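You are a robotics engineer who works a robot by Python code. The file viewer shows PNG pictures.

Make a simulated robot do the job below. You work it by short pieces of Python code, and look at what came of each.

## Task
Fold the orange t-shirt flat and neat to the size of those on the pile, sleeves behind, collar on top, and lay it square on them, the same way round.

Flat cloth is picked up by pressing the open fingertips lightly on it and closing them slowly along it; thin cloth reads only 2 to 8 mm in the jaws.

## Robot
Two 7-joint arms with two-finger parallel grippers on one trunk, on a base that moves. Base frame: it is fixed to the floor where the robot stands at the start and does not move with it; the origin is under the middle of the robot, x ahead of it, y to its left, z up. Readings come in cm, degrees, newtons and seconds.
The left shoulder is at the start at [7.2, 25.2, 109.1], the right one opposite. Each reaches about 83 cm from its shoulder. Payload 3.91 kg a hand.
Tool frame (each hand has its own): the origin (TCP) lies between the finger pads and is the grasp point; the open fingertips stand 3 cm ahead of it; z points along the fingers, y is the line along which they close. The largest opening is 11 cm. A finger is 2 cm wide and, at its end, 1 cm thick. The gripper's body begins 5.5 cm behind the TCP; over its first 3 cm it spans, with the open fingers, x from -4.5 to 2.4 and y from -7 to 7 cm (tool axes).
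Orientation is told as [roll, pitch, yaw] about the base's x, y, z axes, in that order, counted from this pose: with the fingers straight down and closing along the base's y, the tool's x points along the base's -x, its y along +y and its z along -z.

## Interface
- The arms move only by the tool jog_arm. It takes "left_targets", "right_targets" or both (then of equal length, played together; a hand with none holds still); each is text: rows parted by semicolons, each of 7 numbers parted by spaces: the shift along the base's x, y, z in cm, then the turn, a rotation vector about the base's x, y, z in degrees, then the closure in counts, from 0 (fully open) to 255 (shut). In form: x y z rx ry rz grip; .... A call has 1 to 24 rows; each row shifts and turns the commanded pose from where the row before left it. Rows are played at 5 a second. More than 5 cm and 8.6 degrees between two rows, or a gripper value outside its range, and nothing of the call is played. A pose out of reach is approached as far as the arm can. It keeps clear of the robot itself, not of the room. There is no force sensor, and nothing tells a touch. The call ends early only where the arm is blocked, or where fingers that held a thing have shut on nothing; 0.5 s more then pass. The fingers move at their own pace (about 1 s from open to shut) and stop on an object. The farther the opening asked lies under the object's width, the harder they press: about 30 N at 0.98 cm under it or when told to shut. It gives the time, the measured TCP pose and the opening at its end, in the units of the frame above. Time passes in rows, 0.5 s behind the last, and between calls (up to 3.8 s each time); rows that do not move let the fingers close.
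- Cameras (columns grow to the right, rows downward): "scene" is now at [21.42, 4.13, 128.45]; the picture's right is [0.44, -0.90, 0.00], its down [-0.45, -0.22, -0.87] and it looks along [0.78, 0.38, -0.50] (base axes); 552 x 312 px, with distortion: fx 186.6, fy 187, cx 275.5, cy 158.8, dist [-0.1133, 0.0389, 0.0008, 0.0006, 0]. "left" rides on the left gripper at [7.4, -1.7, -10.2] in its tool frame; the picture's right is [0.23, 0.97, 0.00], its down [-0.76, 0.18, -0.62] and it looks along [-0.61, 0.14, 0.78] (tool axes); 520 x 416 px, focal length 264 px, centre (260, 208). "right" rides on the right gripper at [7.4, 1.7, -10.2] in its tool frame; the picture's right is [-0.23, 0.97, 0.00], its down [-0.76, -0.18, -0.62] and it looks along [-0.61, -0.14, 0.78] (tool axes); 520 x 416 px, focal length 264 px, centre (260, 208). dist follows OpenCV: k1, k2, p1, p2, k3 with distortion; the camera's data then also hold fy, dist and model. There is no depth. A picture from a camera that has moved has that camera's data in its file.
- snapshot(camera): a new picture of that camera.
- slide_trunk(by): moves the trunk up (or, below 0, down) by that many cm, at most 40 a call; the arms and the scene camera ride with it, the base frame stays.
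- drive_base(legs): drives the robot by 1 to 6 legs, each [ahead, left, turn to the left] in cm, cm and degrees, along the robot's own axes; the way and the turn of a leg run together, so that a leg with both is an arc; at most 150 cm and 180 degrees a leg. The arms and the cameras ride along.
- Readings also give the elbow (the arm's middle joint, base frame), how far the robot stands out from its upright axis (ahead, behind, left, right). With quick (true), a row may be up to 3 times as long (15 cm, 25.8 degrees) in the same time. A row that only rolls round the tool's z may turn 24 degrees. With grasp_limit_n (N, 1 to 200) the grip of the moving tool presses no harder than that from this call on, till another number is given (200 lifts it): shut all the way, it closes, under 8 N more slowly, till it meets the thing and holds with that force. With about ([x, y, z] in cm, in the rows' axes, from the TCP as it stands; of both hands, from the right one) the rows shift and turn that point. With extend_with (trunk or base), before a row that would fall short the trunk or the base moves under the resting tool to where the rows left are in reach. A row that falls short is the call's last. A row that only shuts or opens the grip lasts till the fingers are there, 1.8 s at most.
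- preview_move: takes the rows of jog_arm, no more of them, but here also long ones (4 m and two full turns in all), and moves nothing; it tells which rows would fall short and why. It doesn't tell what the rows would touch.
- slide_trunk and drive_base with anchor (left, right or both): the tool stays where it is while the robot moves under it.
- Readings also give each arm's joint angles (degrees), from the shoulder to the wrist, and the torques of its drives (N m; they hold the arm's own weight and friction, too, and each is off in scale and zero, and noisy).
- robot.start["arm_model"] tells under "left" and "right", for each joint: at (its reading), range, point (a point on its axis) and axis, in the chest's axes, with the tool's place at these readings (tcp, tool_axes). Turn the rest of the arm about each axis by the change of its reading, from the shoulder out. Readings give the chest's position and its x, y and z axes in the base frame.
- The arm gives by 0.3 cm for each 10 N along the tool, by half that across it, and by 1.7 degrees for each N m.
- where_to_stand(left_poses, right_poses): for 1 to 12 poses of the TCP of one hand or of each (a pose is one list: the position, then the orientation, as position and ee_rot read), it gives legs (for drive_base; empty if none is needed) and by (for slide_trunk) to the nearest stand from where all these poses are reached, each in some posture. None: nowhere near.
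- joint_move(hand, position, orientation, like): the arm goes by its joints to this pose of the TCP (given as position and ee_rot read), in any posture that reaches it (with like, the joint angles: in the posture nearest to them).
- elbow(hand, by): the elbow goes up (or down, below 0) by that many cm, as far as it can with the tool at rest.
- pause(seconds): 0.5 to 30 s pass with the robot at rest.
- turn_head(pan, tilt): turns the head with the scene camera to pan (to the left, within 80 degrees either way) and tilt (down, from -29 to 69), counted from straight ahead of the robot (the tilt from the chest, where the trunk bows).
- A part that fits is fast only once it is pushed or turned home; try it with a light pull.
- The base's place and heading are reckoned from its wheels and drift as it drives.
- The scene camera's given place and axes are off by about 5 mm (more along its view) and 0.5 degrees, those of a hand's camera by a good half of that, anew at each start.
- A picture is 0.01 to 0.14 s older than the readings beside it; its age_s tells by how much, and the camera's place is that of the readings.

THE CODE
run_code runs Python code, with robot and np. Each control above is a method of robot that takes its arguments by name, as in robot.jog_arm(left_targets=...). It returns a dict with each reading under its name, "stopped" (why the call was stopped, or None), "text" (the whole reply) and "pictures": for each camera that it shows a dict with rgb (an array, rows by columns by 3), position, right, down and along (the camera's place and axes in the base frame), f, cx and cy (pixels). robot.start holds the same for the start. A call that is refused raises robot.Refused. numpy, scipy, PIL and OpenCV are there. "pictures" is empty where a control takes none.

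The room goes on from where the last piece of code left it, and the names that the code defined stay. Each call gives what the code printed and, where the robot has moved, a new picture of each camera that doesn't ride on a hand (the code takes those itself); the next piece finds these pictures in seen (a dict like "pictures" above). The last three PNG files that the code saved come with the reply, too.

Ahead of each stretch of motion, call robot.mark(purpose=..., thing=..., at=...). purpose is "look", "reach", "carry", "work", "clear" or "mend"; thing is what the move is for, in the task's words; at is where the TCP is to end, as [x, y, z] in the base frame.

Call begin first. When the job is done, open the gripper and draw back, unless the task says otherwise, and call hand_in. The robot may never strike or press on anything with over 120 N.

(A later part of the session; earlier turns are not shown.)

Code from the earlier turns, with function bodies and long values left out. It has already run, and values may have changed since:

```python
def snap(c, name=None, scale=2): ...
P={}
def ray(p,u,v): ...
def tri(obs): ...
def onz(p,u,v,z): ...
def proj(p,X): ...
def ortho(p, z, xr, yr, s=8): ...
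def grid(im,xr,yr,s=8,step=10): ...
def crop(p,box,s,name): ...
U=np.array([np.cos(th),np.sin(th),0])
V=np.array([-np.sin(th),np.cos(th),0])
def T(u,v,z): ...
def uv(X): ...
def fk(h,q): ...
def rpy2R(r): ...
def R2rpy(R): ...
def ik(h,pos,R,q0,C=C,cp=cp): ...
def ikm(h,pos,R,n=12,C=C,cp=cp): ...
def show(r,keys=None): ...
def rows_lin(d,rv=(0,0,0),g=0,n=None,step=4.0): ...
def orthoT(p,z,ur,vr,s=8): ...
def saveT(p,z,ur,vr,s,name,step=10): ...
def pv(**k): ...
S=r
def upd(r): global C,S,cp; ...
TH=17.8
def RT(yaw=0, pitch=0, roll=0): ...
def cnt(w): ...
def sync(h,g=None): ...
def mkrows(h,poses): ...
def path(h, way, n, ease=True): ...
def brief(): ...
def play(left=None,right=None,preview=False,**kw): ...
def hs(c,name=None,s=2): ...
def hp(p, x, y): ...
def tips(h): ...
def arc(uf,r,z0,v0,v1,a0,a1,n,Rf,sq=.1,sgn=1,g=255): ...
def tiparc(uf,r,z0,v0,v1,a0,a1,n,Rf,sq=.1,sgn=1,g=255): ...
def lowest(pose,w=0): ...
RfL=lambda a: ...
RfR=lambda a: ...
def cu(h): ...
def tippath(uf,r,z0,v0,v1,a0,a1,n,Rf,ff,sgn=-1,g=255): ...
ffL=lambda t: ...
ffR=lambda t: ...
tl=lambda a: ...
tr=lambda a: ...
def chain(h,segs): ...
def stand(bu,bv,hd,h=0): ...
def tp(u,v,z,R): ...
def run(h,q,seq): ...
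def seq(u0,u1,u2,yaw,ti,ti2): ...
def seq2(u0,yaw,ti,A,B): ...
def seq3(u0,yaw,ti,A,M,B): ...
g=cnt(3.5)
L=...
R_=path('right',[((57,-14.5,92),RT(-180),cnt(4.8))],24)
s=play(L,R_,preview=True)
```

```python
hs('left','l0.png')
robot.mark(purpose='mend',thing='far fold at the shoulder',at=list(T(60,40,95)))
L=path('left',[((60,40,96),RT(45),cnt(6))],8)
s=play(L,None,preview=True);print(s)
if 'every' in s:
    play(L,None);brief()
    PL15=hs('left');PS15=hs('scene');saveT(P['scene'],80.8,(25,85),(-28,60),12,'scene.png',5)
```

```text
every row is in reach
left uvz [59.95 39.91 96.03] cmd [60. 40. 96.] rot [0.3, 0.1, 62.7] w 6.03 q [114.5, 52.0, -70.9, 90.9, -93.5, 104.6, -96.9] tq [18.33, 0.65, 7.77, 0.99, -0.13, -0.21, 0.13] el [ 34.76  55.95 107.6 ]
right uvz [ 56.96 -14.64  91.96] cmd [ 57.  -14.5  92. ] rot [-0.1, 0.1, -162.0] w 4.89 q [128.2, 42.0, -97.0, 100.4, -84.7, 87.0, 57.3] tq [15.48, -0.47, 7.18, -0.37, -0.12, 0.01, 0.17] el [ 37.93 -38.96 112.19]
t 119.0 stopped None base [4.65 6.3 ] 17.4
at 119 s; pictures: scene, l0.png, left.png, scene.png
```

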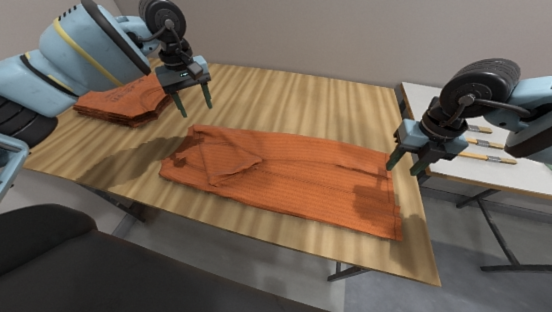

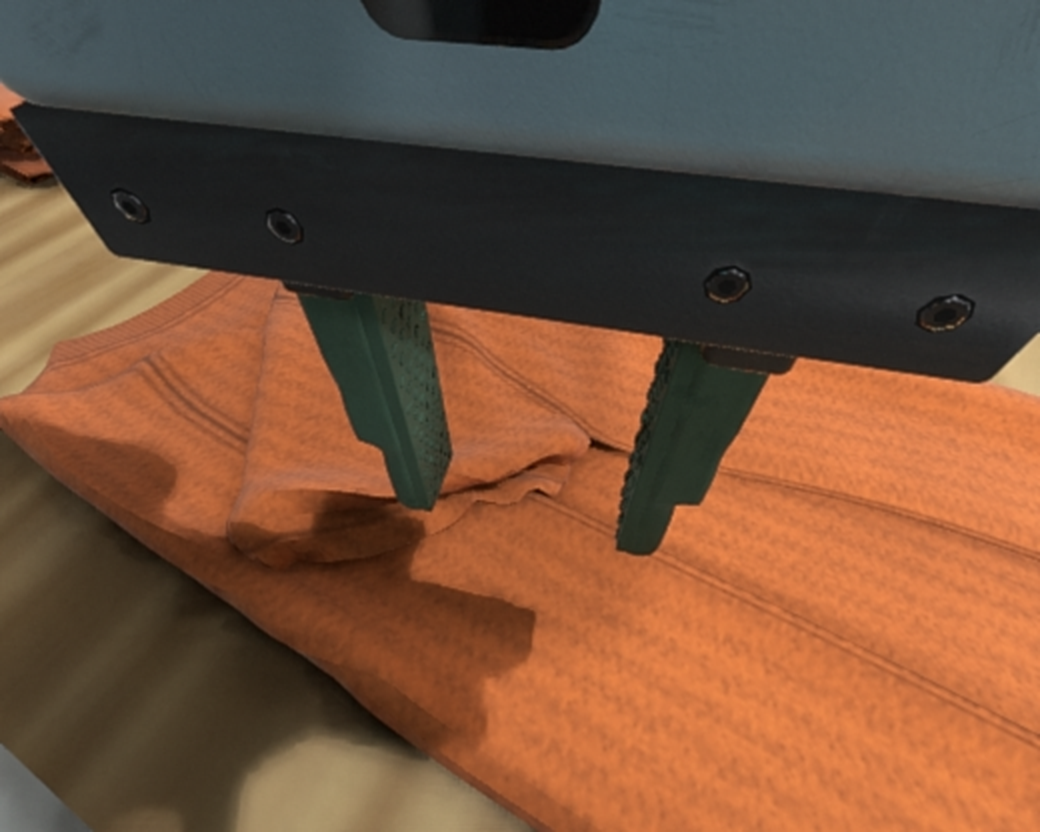

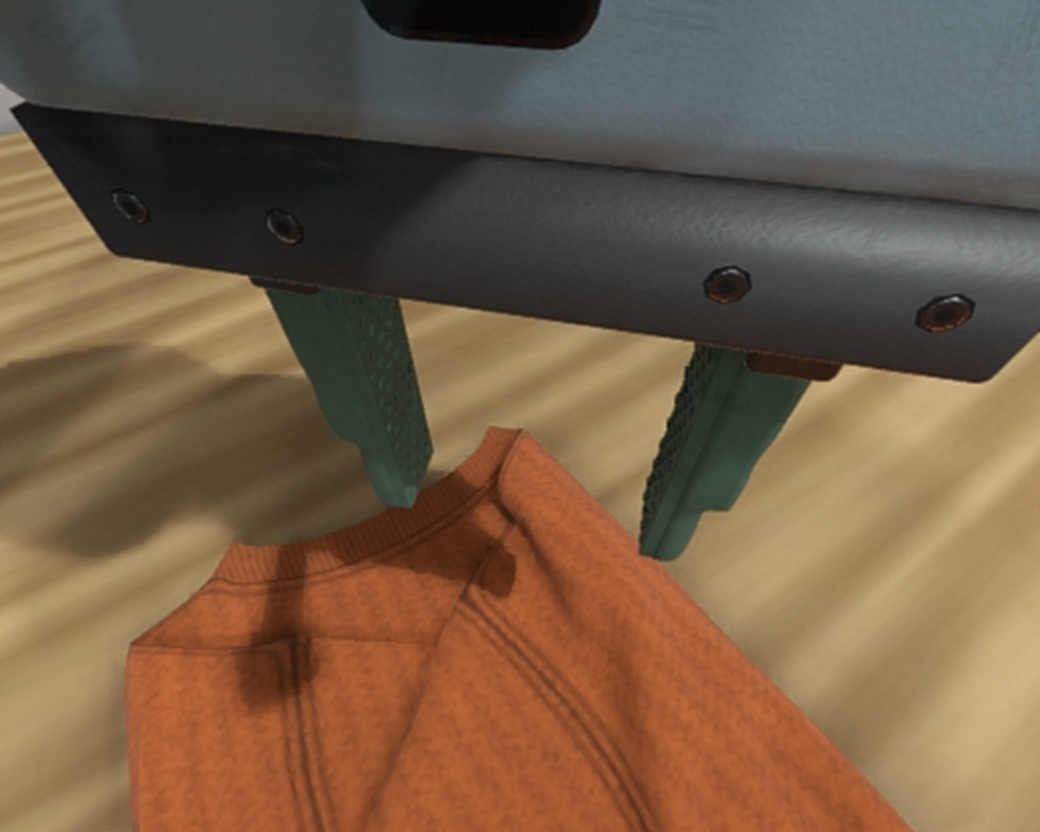

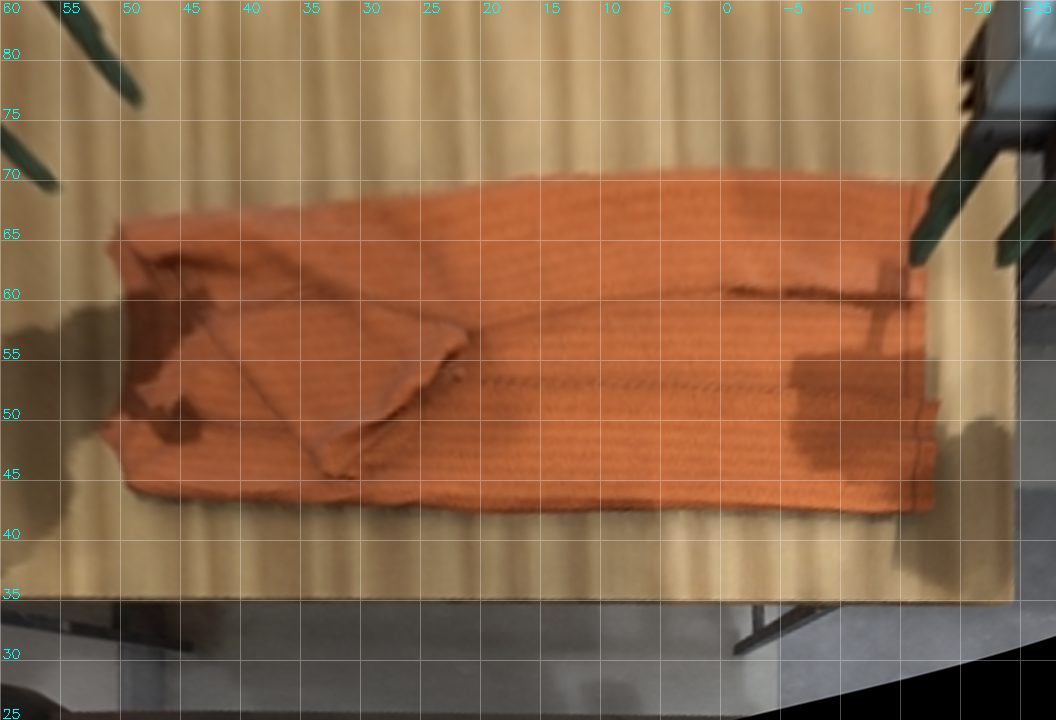

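```python
saveT(PL15,81,(40,74),(28,56),30,'c1.png',2)
g=cnt(0.9)
L=path('left',[((60.3,41.3,87),RT(45),g),((60.3,41.3,83.5),RT(45),g)],8)
play(L,None);brief();hs('left')
```

```text
left uvz [60.31 41.24 83.45] cmd [60.3 41.3 83.5] rot [0.4, 0.1, 62.7] w 0.9 q [103.3, 53.1, -76.2, 89.0, -100.2, 90.2, -100.0] tq [16.92, 2.8, 8.07, 1.63, -0.12, -0.28, 0.14] el [ 33.56  56.44 103.09]
right uvz [ 56.97 -14.64  91.96] cmd [ 57.  -14.5  92. ] rot [-0.1, 0.1, -162.0] w 4.89 q [128.1, 42.0, -97.0, 100.4, -84.7, 87.0, 57.3] tq [15.51, -0.04, 7.28, -0.62, -0.1, -0.01, 0.15] el [ 37.93 -38.96 112.19]
t 120.9 stopped None base [4.65 6.3 ] 17.4
at 121 s; pictures: scene, c1.png, left.png
```

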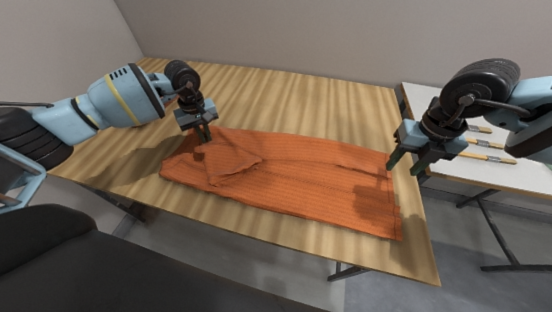

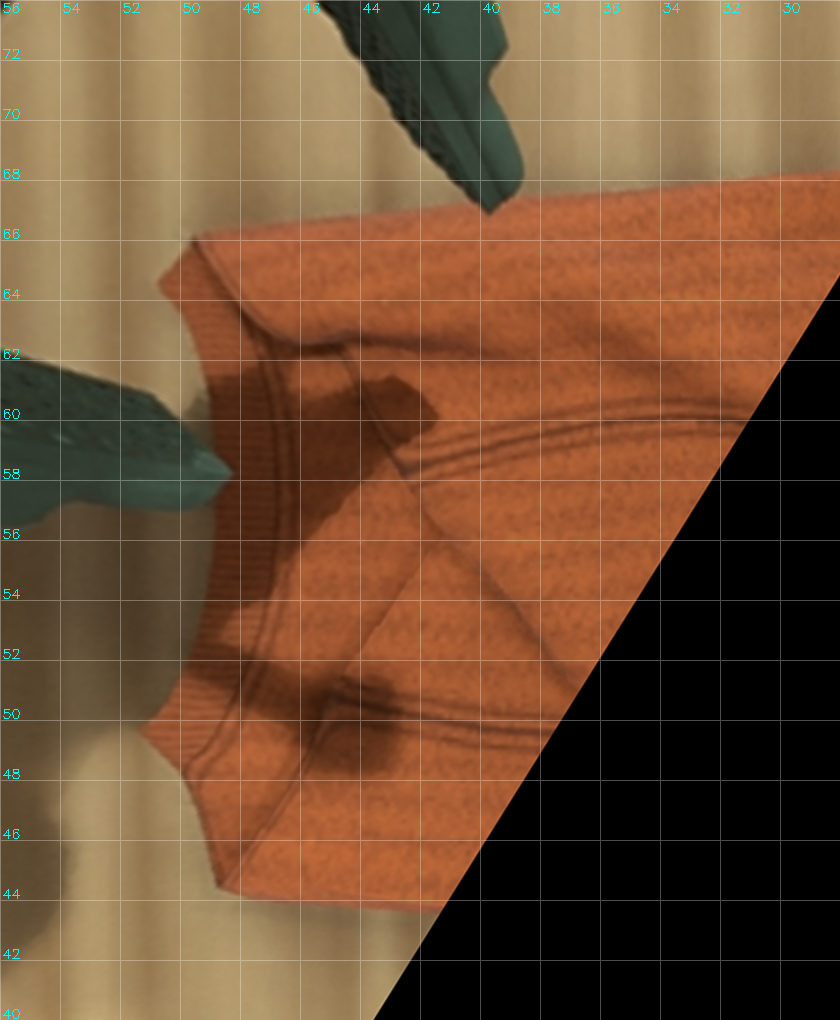

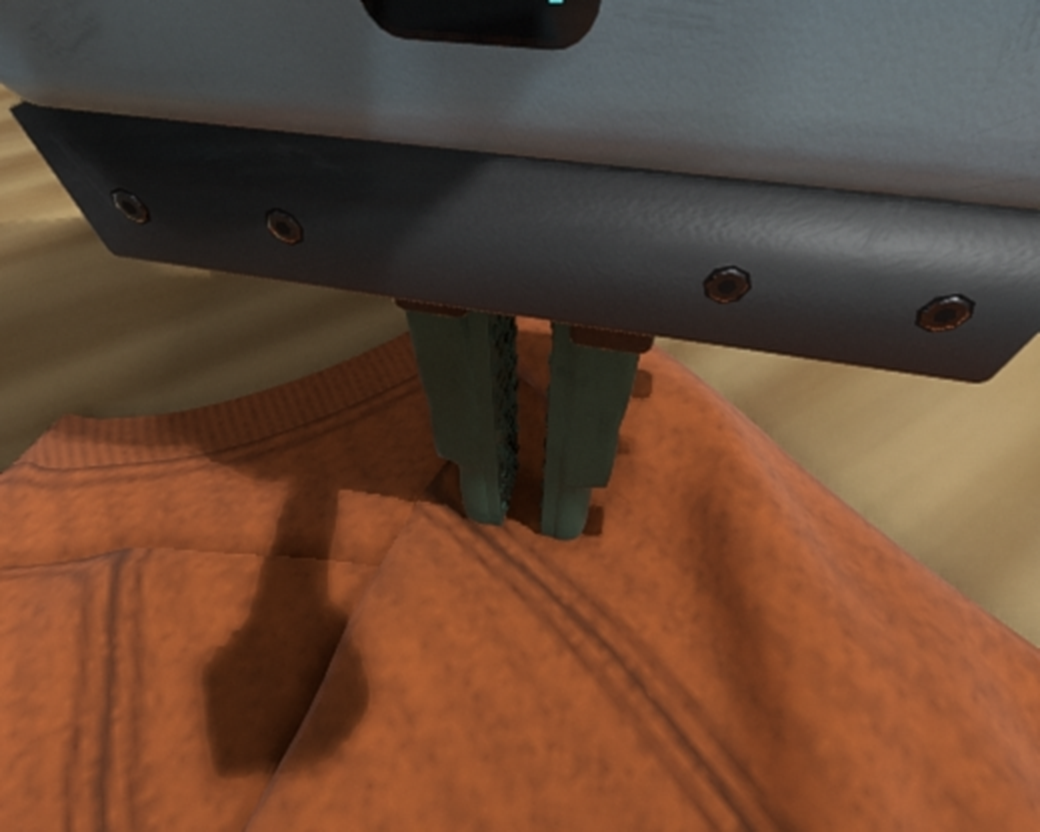

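```python
L=chain('left',[([((60.3,41.3,83.36),RT(45),g)],1,False),([((64,43.0,83.36),RT(42),g)],6,False)])
play(L,None);brief();hs('left');hs('scene');saveT(P['scene'],80.8,(25,85),(-28,60),12,'scene.png',5)
```

```text
left uvz [64.03 42.93 83.41] cmd [64.   43.   83.36] rot [0.0, 0.3, 59.8] w 0.9 q [104.7, 48.6, -75.9, 77.0, -100.3, 89.8, -110.6] tq [19.07, 2.42, 7.74, 1.55, -0.15, -0.22, 0.13] el [ 35.47  54.56 103.09]
right uvz [ 56.96 -14.63  91.96] cmd [ 57.  -14.5  92. ] rot [-0.1, 0.1, -162.0] w 4.89 q [128.2, 42.0, -97.0, 100.4, -84.7, 87.0, 57.3] tq [15.86, 0.38, 7.04, -0.66, -0.18, 0.0, 0.11] el [ 37.93 -38.96 112.19]
t 122.7 stopped None base [4.65 6.3 ] 17.4
at 123 s; pictures: scene, left.png, scene.png
```

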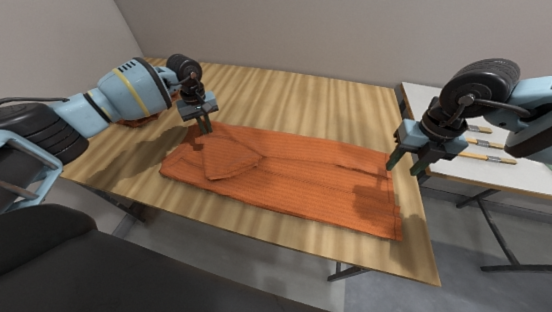

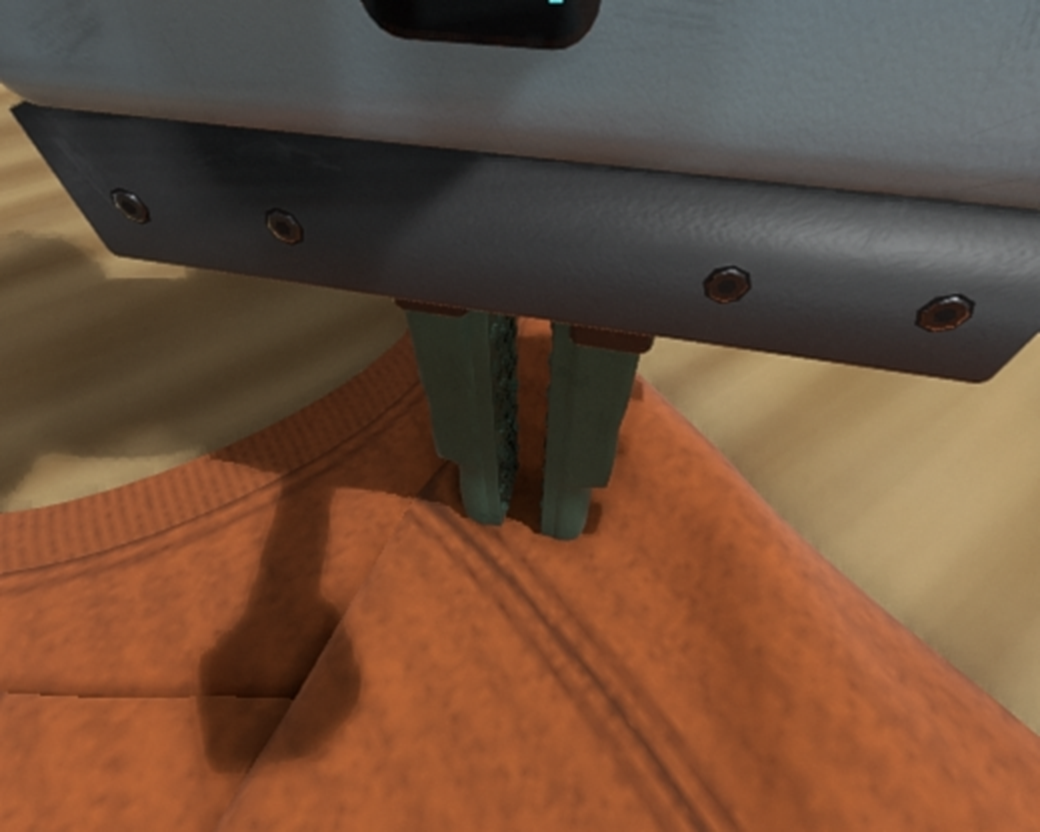

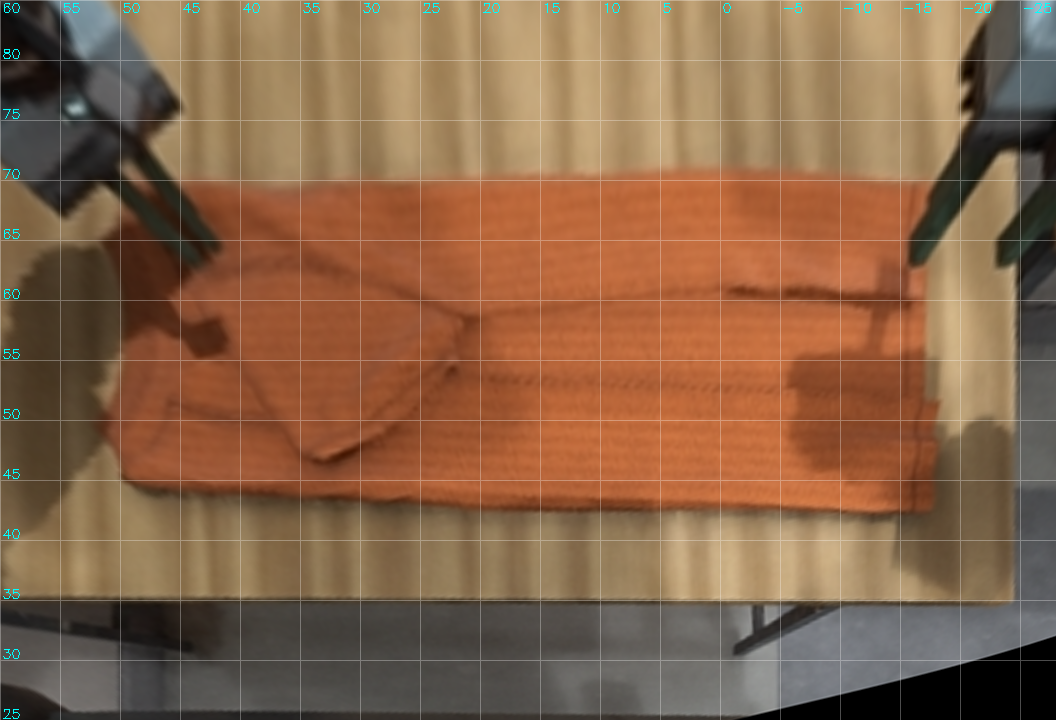

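```python
L=chain('left',[([((68.0,44.7,83.38),RT(42),g)],6,False),([((68,44.7,85),RT(42),g),((63,36,93),RT(30),cnt(3))],7,True)])
s=play(L,None,preview=True);print(s)
if 'every' in s:
    play(L,None);brief();PL16=hs('left');PS16=hs('scene');saveT(P['scene'],80.8,(25,85),(-28,60),12,'scene.png',5)
    saveT(PL16,81,(44,78),(20,56),26,'c1.png',2)
```

```text
every row is in reach
left uvz [62.94 35.94 92.95] cmd [63. 36. 93.] rot [0.0, 0.0, 47.8] w 3.09 q [113.4, 44.6, -74.4, 84.8, -96.0, 100.2, -110.6] tq [19.04, 1.16, 8.22, 0.51, 0.03, -0.19, 0.04] el [ 37.66  52.81 106.91]
right uvz [ 56.97 -14.61  91.94] cmd [ 57.  -14.5  92. ] rot [-0.1, 0.1, -162.0] w 4.89 q [127.8, 42.0, -97.1, 100.3, -84.9, 86.8, 57.3] tq [15.93, -0.39, 7.08, -0.23, -0.08, 0.06, 0.13] el [ 37.93 -38.96 112.3 ]
t 125.9 stopped None base [4.65 6.3 ] 17.4
at 126 s; pictures: scene, left.png, scene.png, c1.png
```

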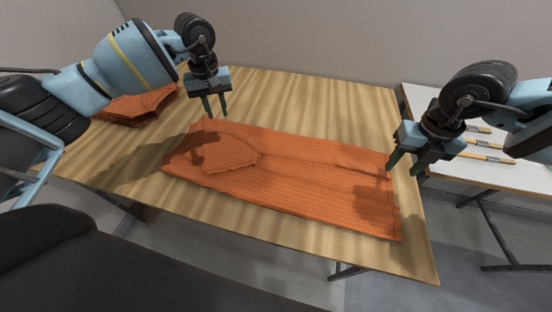

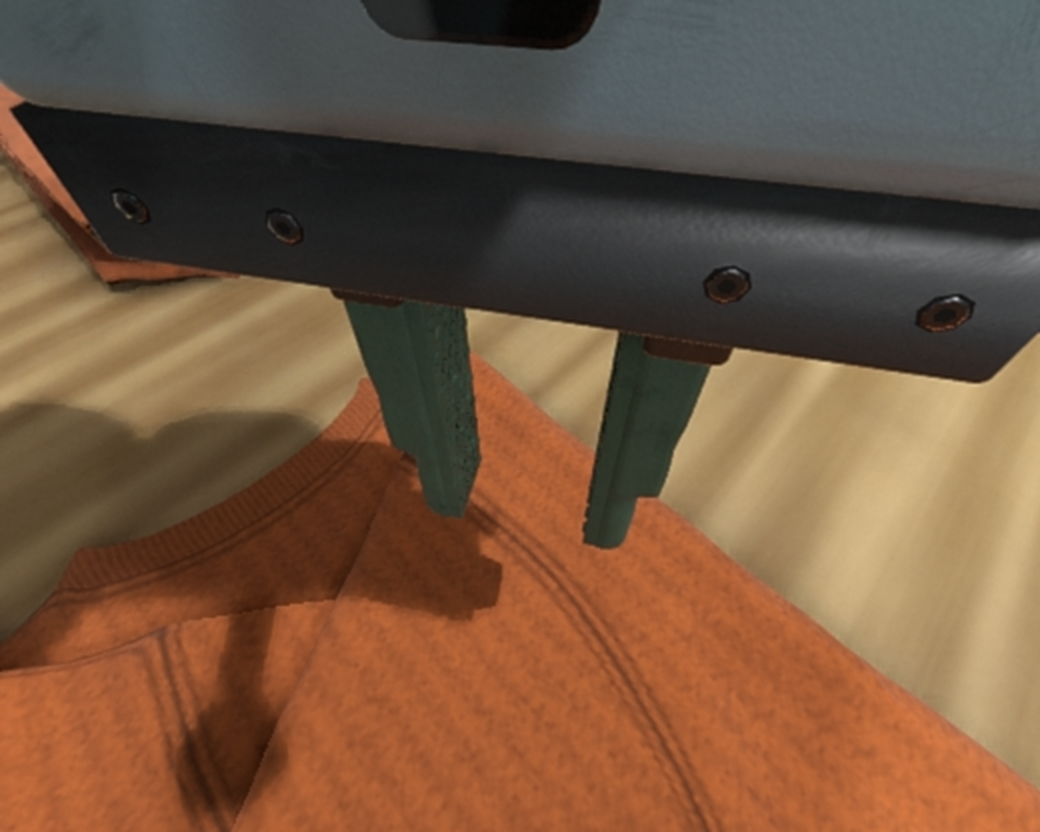

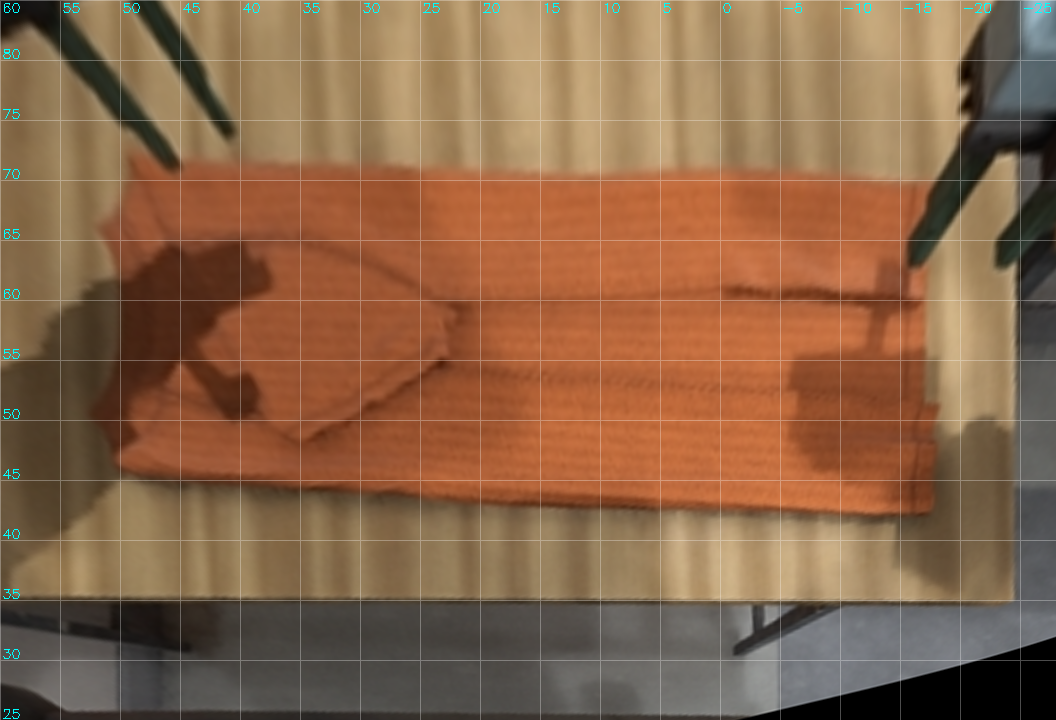

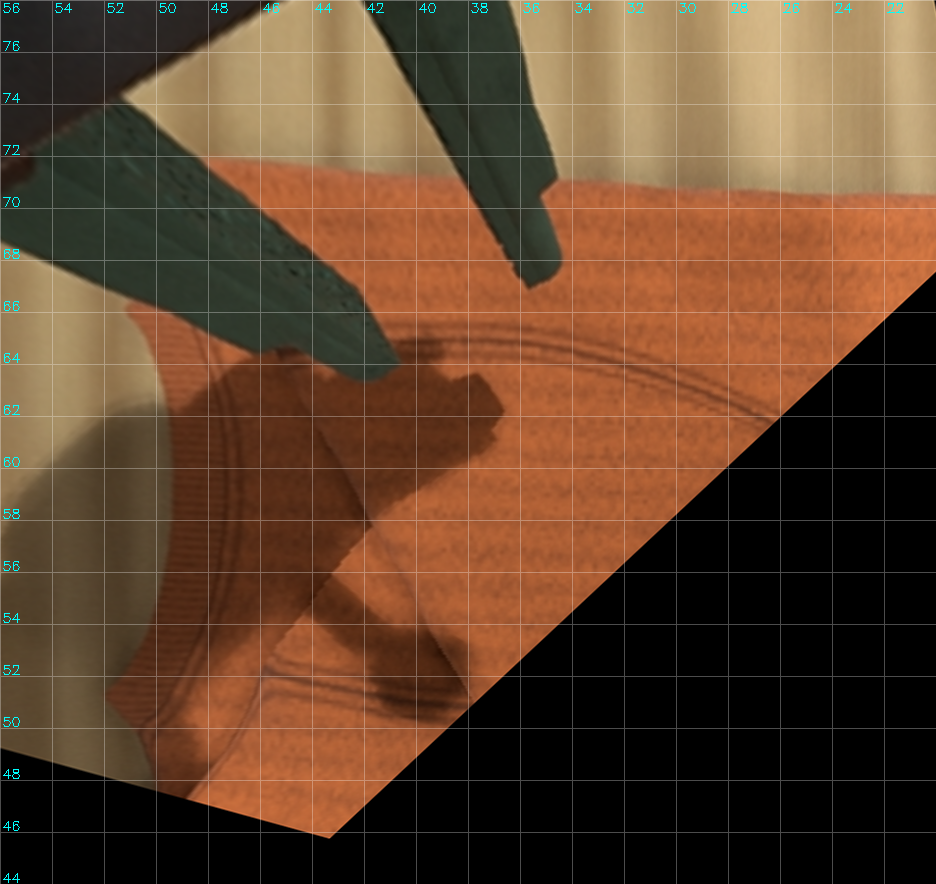

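```python
def leg_to(bu,bv,hd):
    x,y,h=S['robot x, y, heading'];d=bu*U[:2]+bv*V[:2]-np.array([x,y]);t=TH+hd-h
    a=np.radians(h+t/2);k=1 if abs(t)<1e-3 else np.radians(t/2)/np.sin(np.radians(t/2))
    return [round(float(k*(d[0]*np.cos(a)+d[1]*np.sin(a))),2),round(float(k*(-d[0]*np.sin(a)+d[1]*np.cos(a))),2),round(float(t),2)]
robot.mark(purpose='reach',thing='hem of the orange t-shirt',at=list(T(47.5,-13,89)))
lg=leg_to(12,-6,12);print(lg)
upd(robot.drive_base(legs=[lg]));sync('left');sync('right');brief()
if not S['stopped']:
    g=cnt(5.0)
    L=path('left',[((49,0,93),RT(5),g),((47.5,-13.3,89),RT(-2),g)],17)
    R_=path('right',[((65,-13.8,89),RT(-182),g)],17)
    s=play(L,R_,preview=True);print(s)
    if 'every' in s:
        play(L,R_);brief()
        PL17=hs('left');PR17=hs('right');hs('scene');saveT(P['scene'],80.8,(25,85),(-28,60),12,'scene.png',5)
```

```text
[6.08, -13.01, 12.4]
left uvz [62.93 35.27 92.94] cmd [62.93 35.27 92.94] rot [0.1, 0.0, 59.9] w 3.09 q [113.4, 44.5, -74.4, 84.6, -96.0, 100.1, -110.7] tq [19.48, 0.94, 8.07, 0.69, -0.04, -0.17, 0.12] el [ 34.58  46.46 106.91]
right uvz [ 67.65 -15.42  91.92] cmd [ 67.65 -15.42  91.92] rot [-0.1, 0.1, -149.9] w 4.89 q [127.8, 41.9, -97.1, 100.3, -84.9, 86.8, 57.3] tq [15.15, -0.11, 7.33, -0.64, -0.17, 0.0, 0.12] el [ 54.09 -43.18 112.3 ]
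t 128.0 stopped None base [11.58 -5.85] 29.7
every row is in reach
left uvz [ 47.5  -13.33  88.95] cmd [ 47.5 -13.3  89. ] rot [0.0, 0.1, 16.0] w 4.89 q [115.1, -11.5, -87.9, 95.0, -94.8, 93.6, -87.3] tq [15.07, -1.07, 8.55, 0.8, -0.11, -0.3, 0.11] el [ 46.99  17.48 106.29]
right uvz [ 64.98 -13.76  88.99] cmd [ 65.  -13.8  89. ] rot [0.0, 0.0, -164.2] w 4.89 q [125.3, 40.9, -98.4, 105.1, -87.8, 84.1, 77.5] tq [14.56, 0.87, 7.13, -0.32, -0.13, -0.04, 0.09] el [ 54.5  -42.58 111.12]
t 131.8 stopped None base [11.59 -5.87] 29.7
at 132 s; pictures: scene, left.png, right.png, scene.png
```

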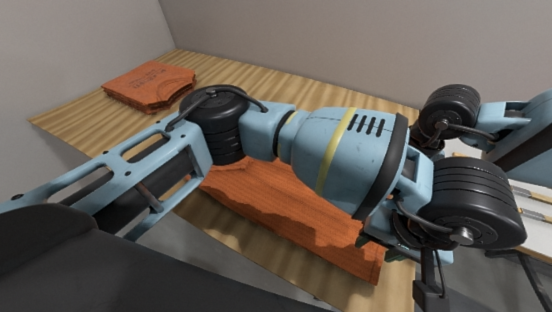

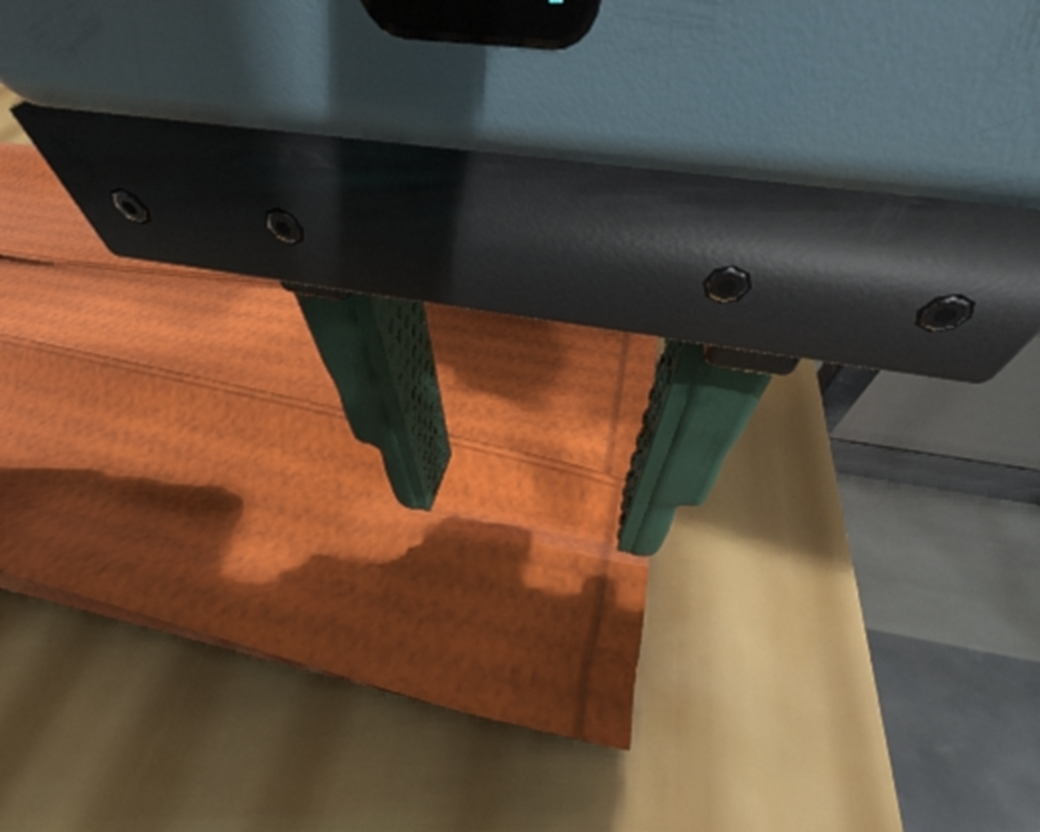

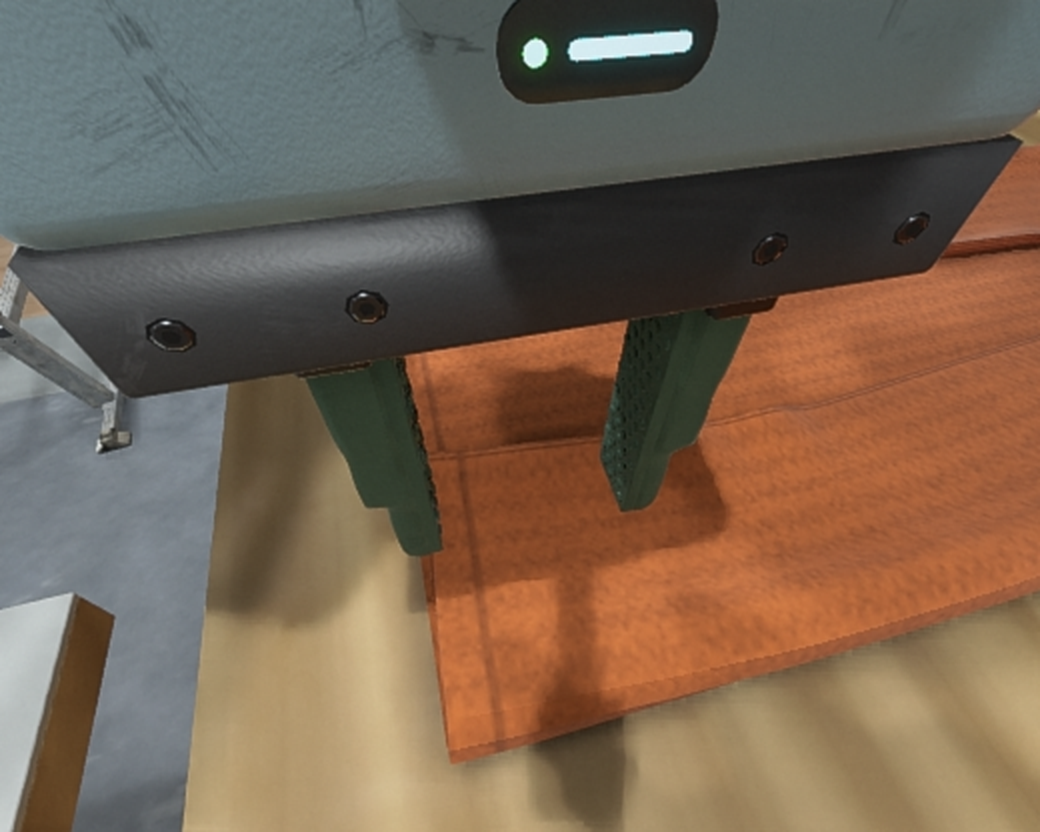

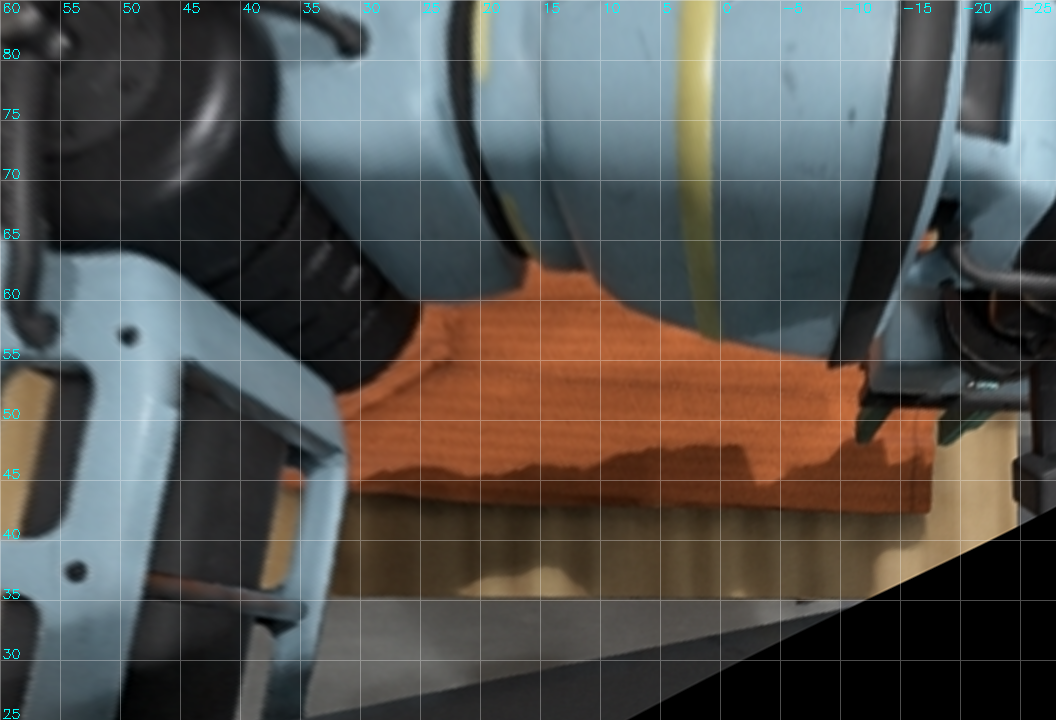

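```python
for z in [80.3,80.8]:
    print(z,[uv(onz(PL17,*hp(PL17,*a),z)) for a in [(630,750),(648,565),(617,483),(0,588)]])
    print(z,[uv(onz(PR17,*hp(PR17,*a),z)) for a in [(451,765),(422,560),(434,560),(440,456),(1039,592)]])
saveT(PL17,80.6,(38,60),(-24,0),36,'c1.png',2);saveT(PR17,80.6,(52,74),(-24,0),36,'c2.png',2)
```

```text
80.3 [array([ 42.7 , -17.72,  80.3 ]), array([ 48.72, -18.  ,  80.3 ]), array([ 52.05, -16.56,  80.3 ]), array([43.27,  5.07, 80.3 ])]
80.3 [array([ 70.22, -17.3 ,  80.3 ]), array([ 63.57, -17.15,  80.3 ]), array([ 63.69, -16.72,  80.3 ]), array([ 59.07, -15.69,  80.3 ]), array([70.63,  4.26, 80.3 ])]
80.8 [array([ 42.63, -17.65,  80.8 ]), array([ 48.5 , -17.91,  80.8 ]), array([ 51.73, -16.53,  80.8 ]), array([43.19,  4.55, 80.8 ])]
80.8 [array([ 70.29, -17.25,  80.8 ]), array([ 63.8 , -17.12,  80.8 ]), array([ 63.92, -16.7 ,  80.8 ]), array([ 59.42, -15.69,  80.8 ]), array([70.69,  3.74, 80.8 ])]
at 132 s; pictures: c1.png, c2.png
```

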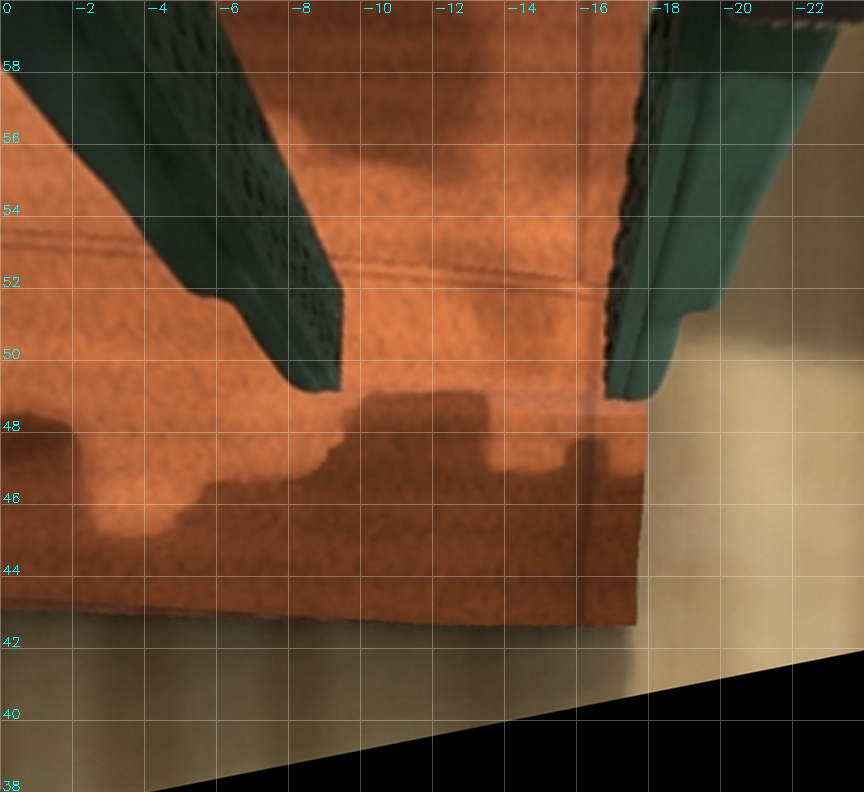

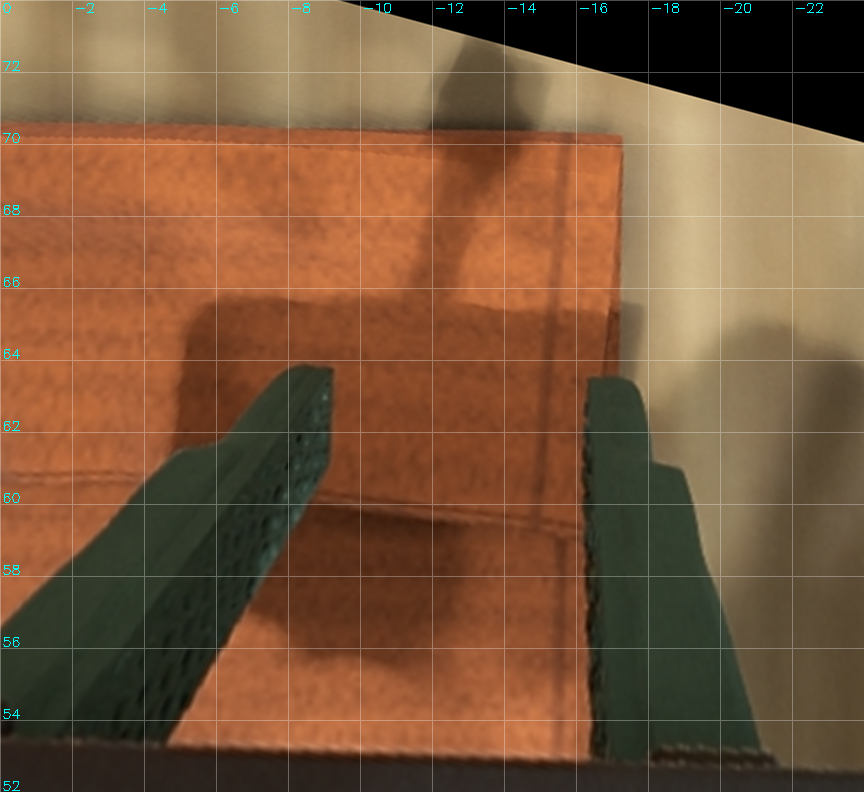

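```python
L=path('left',[((47.3,-13.7,83.2),RT(-2),g)],6)
R_=path('right',[((65.4,-13.3,83.6),RT(-182),g)],6)
play(L,R_);brief()
hs('left');hs('right')
```

```text
left uvz [ 47.31 -13.75  83.32] cmd [ 47.3 -13.7  83.2] rot [0.0, 0.0, 15.9] w 4.89 q [110.4, -12.0, -93.8, 93.3, -99.8, 88.9, -87.8] tq [14.46, -1.78, 7.54, 1.56, -0.11, -0.41, 0.16] el [ 46.56  17.1  103.39]
right uvz [ 65.33 -13.27  83.74] cmd [ 65.4 -13.3  83.6] rot [0.1, 0.0, -164.1] w 4.89 q [119.9, 39.2, -100.4, 102.7, -92.7, 79.7, 77.4] tq [14.56, 0.09, 6.02, 0.26, -0.27, -0.24, 0.18] el [ 54.84 -41.78 108.41]
t 133.5 stopped None base [11.59 -5.87] 29.7
at 133 s; pictures: scene, left.png, right.png
```

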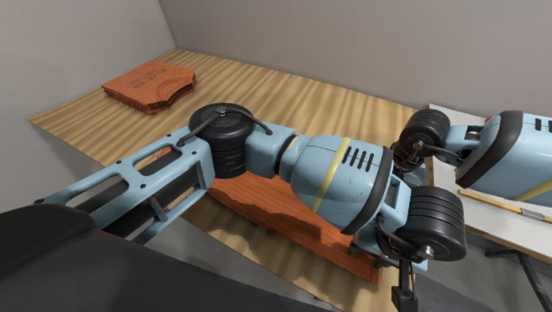

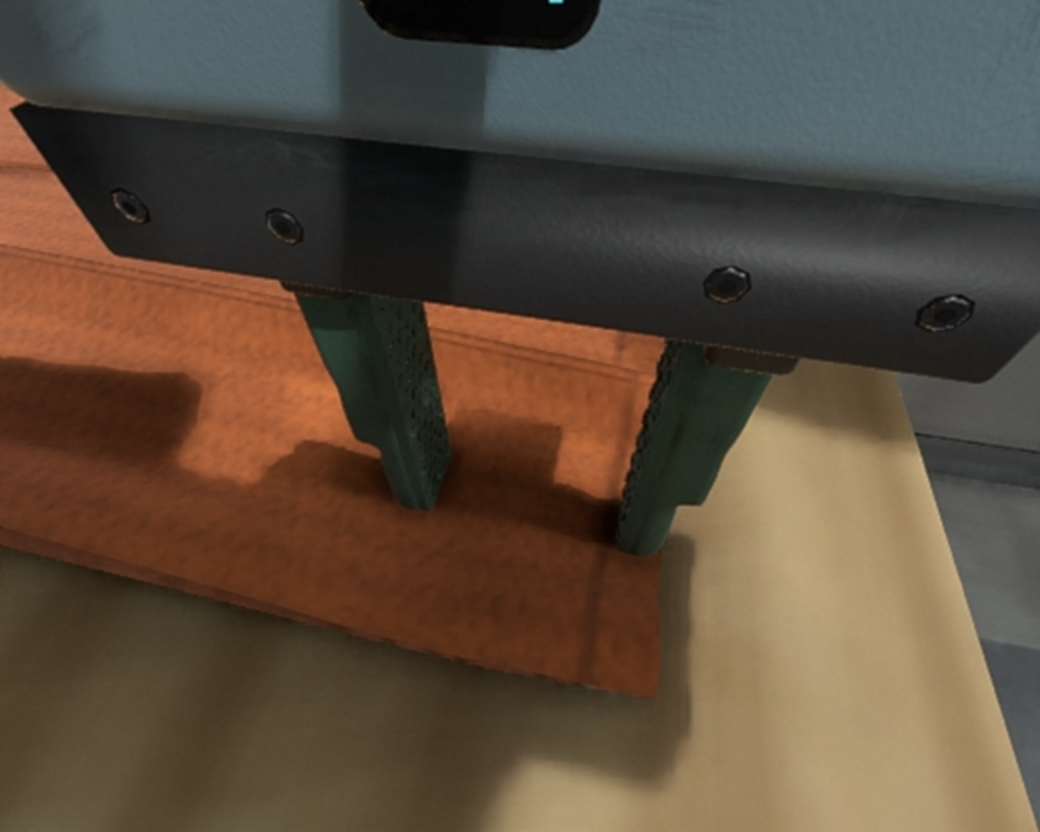

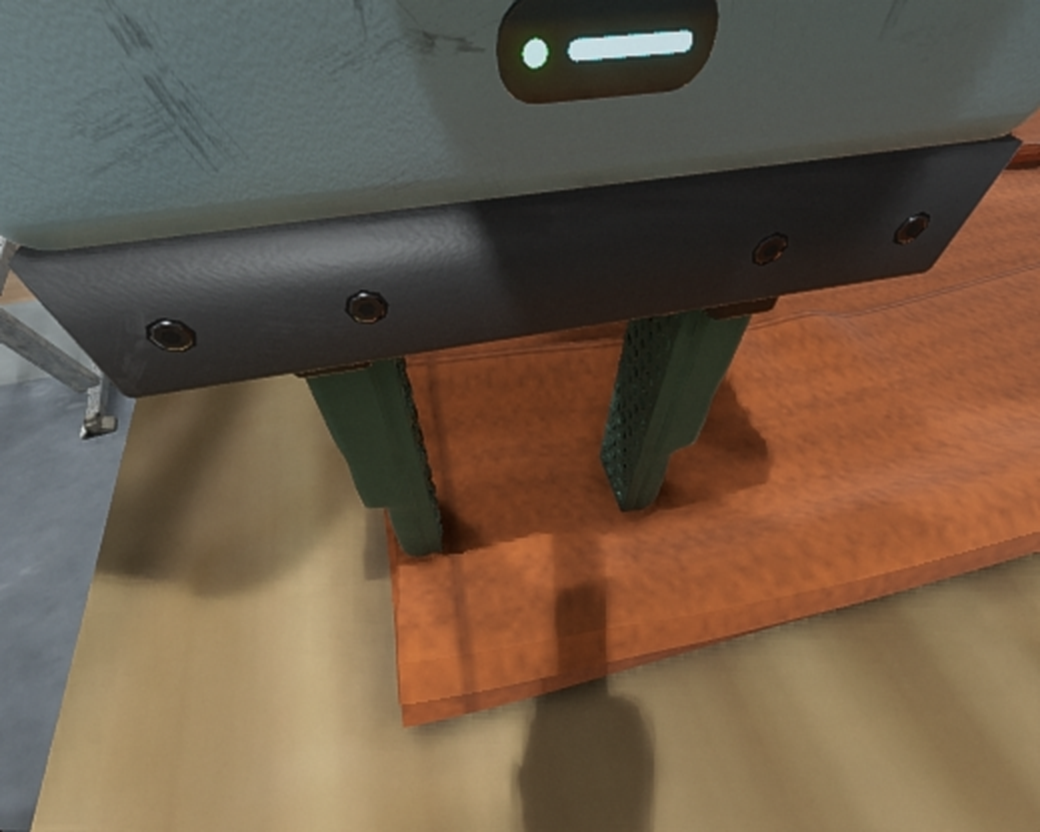

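```python
robot.mark(purpose='work',thing='pinch the hem of the orange t-shirt',at=list(T(47.35,-11.9,83.1)))
L=chain('left',[([((47.3,-13.7,83.08),RT(-2),g)],1,False),([((47.37,-11.9,83.08),RT(-2),255)],10,False)])
R_=chain('right',[([((65.4,-13.3,83.48),RT(-182),g)],1,False),([((65.47,-11.5,83.48),RT(-182),255)],10,False)])
play(L,R_);brief()
hs('left');hs('right')
```

```text
left uvz [ 47.3  -12.04  83.3 ] cmd [ 47.37 -11.9   83.08] rot [-0.3, 0.1, 15.8] w 0.84 q [110.3, -9.0, -93.9, 96.3, -99.9, 88.5, -87.9] tq [14.34, -0.9, 6.44, 1.18, 0.08, 0.17, 0.11] el [ 46.59  18.86 103.51]
right uvz [ 65.42 -11.59  83.78] cmd [ 65.47 -11.5   83.48] rot [-0.2, 0.3, -164.3] w 0.75 q [120.1, 36.5, -101.0, 101.1, -92.5, 78.9, 78.7] tq [12.95, -0.36, 5.29, -0.04, -0.06, -0.56, 0.1] el [ 55.44 -40.27 108.61]
t 136.2 stopped None base [11.59 -5.87] 29.7
at 136 s; pictures: scene, left.png, right.png
```

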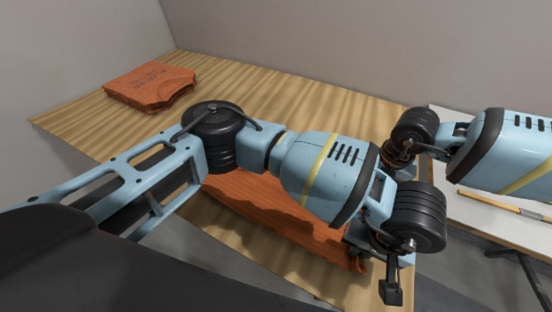

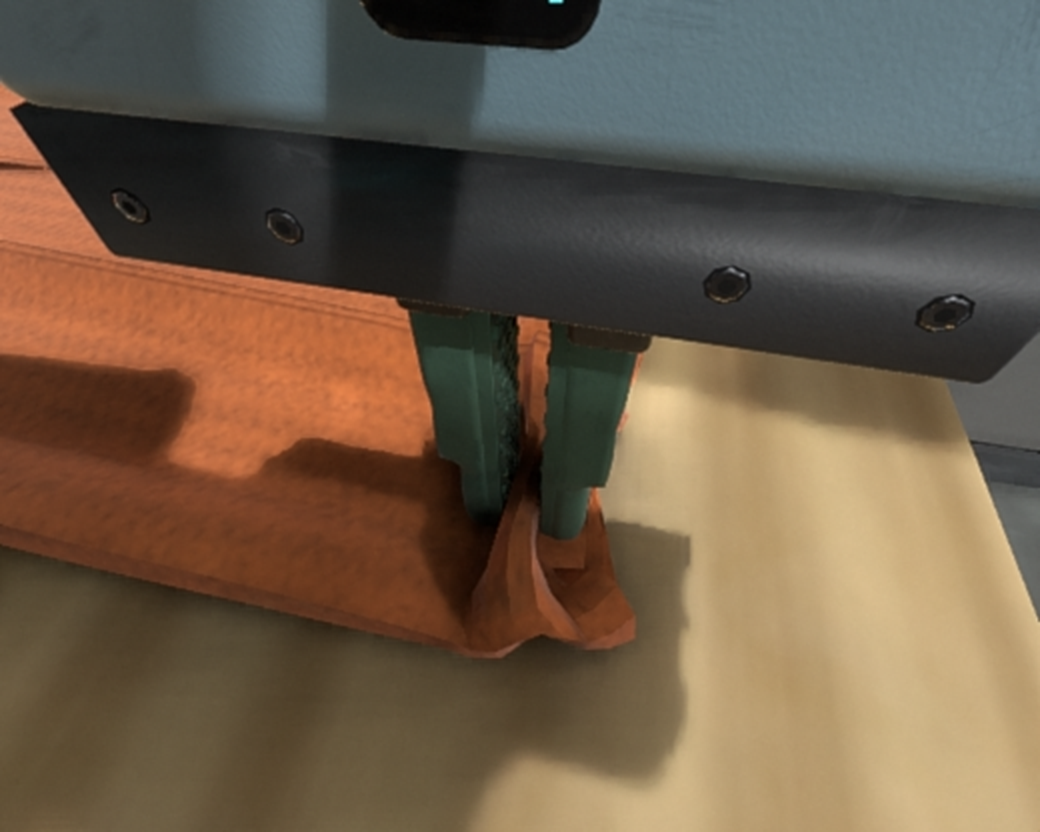

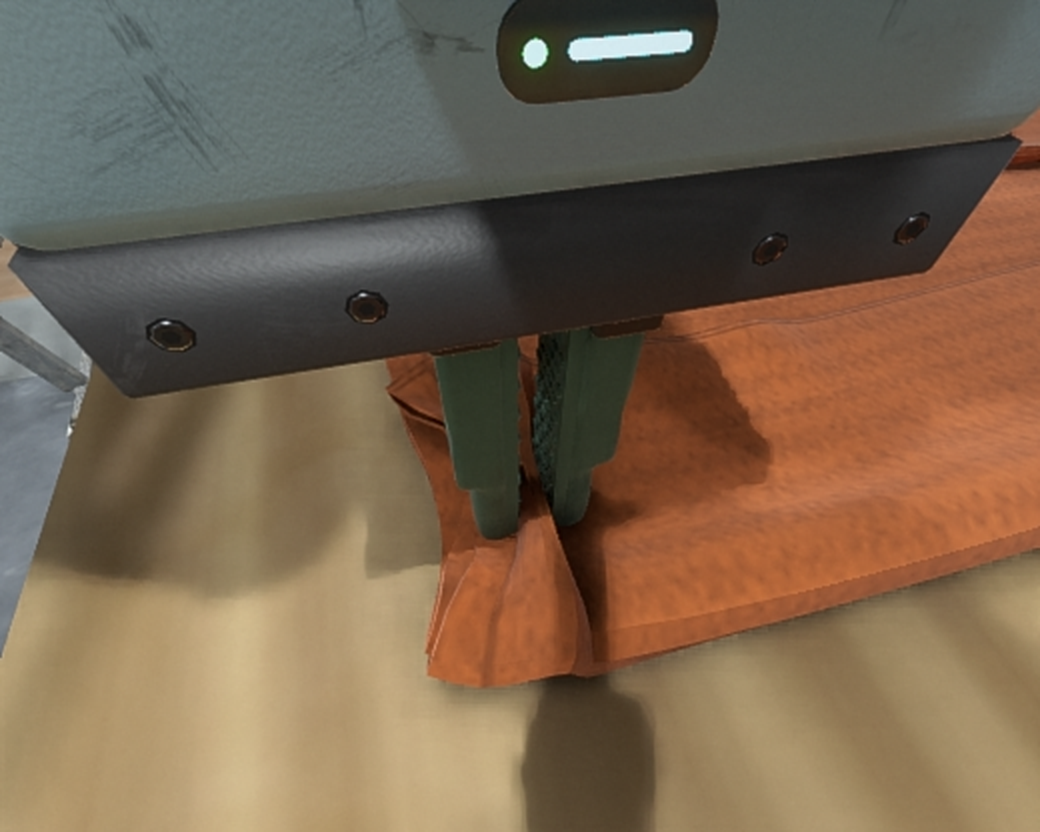

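```python
robot.mark(purpose='work',thing='fold the hem of the orange t-shirt up to the shoulders',at=list(T(47.6,-6,91)))
def tpose(u,v,z,R,g=255): return (np.array([u,v,z])-3*uv(R[:,2]*100)/100,R,g)
L=path('left',[tpose(47.5,-10.5,83,RT(-2,0,-3)),tpose(47.6,-6.5,88,RT(-2,-2,-8))],6)
R_=path('right',[tpose(65.6,-10.5,83.4,RT(-182,-2,-3)),tpose(65.7,-6.8,88.4,RT(-182,-5,-8))],6)
s=play(L,R_,preview=True);print(s)
if 'every' in s:
    play(L,R_);brief()
    hs('left');hs('right');hs('scene')
```

```text
every row is in reach
left uvz [47.44 -6.1  91.  ] cmd [47.5  -6.08 90.97] rot [-8.0, -2.0, 15.9] w 0.75 q [114.8, 5.3, -84.5, 112.1, -95.6, 88.8, -87.5] tq [16.23, -0.87, 8.39, 0.27, -0.03, -0.26, 0.06] el [ 46.35  27.22 106.41]
right uvz [65.37 -6.35 91.38] cmd [65.44 -6.38 91.36] rot [7.9, 5.3, -163.6] w 0.75 q [128.0, 24.8, -98.7, 96.7, -89.6, 91.2, 84.7] tq [16.39, 0.42, 6.64, -0.67, -0.43, 0.07, 0.26] el [ 56.84 -33.68 113.1 ]
t 137.9 stopped None base [11.59 -5.87] 29.7
at 138 s; pictures: scene, left.png, right.png, scene.png
```

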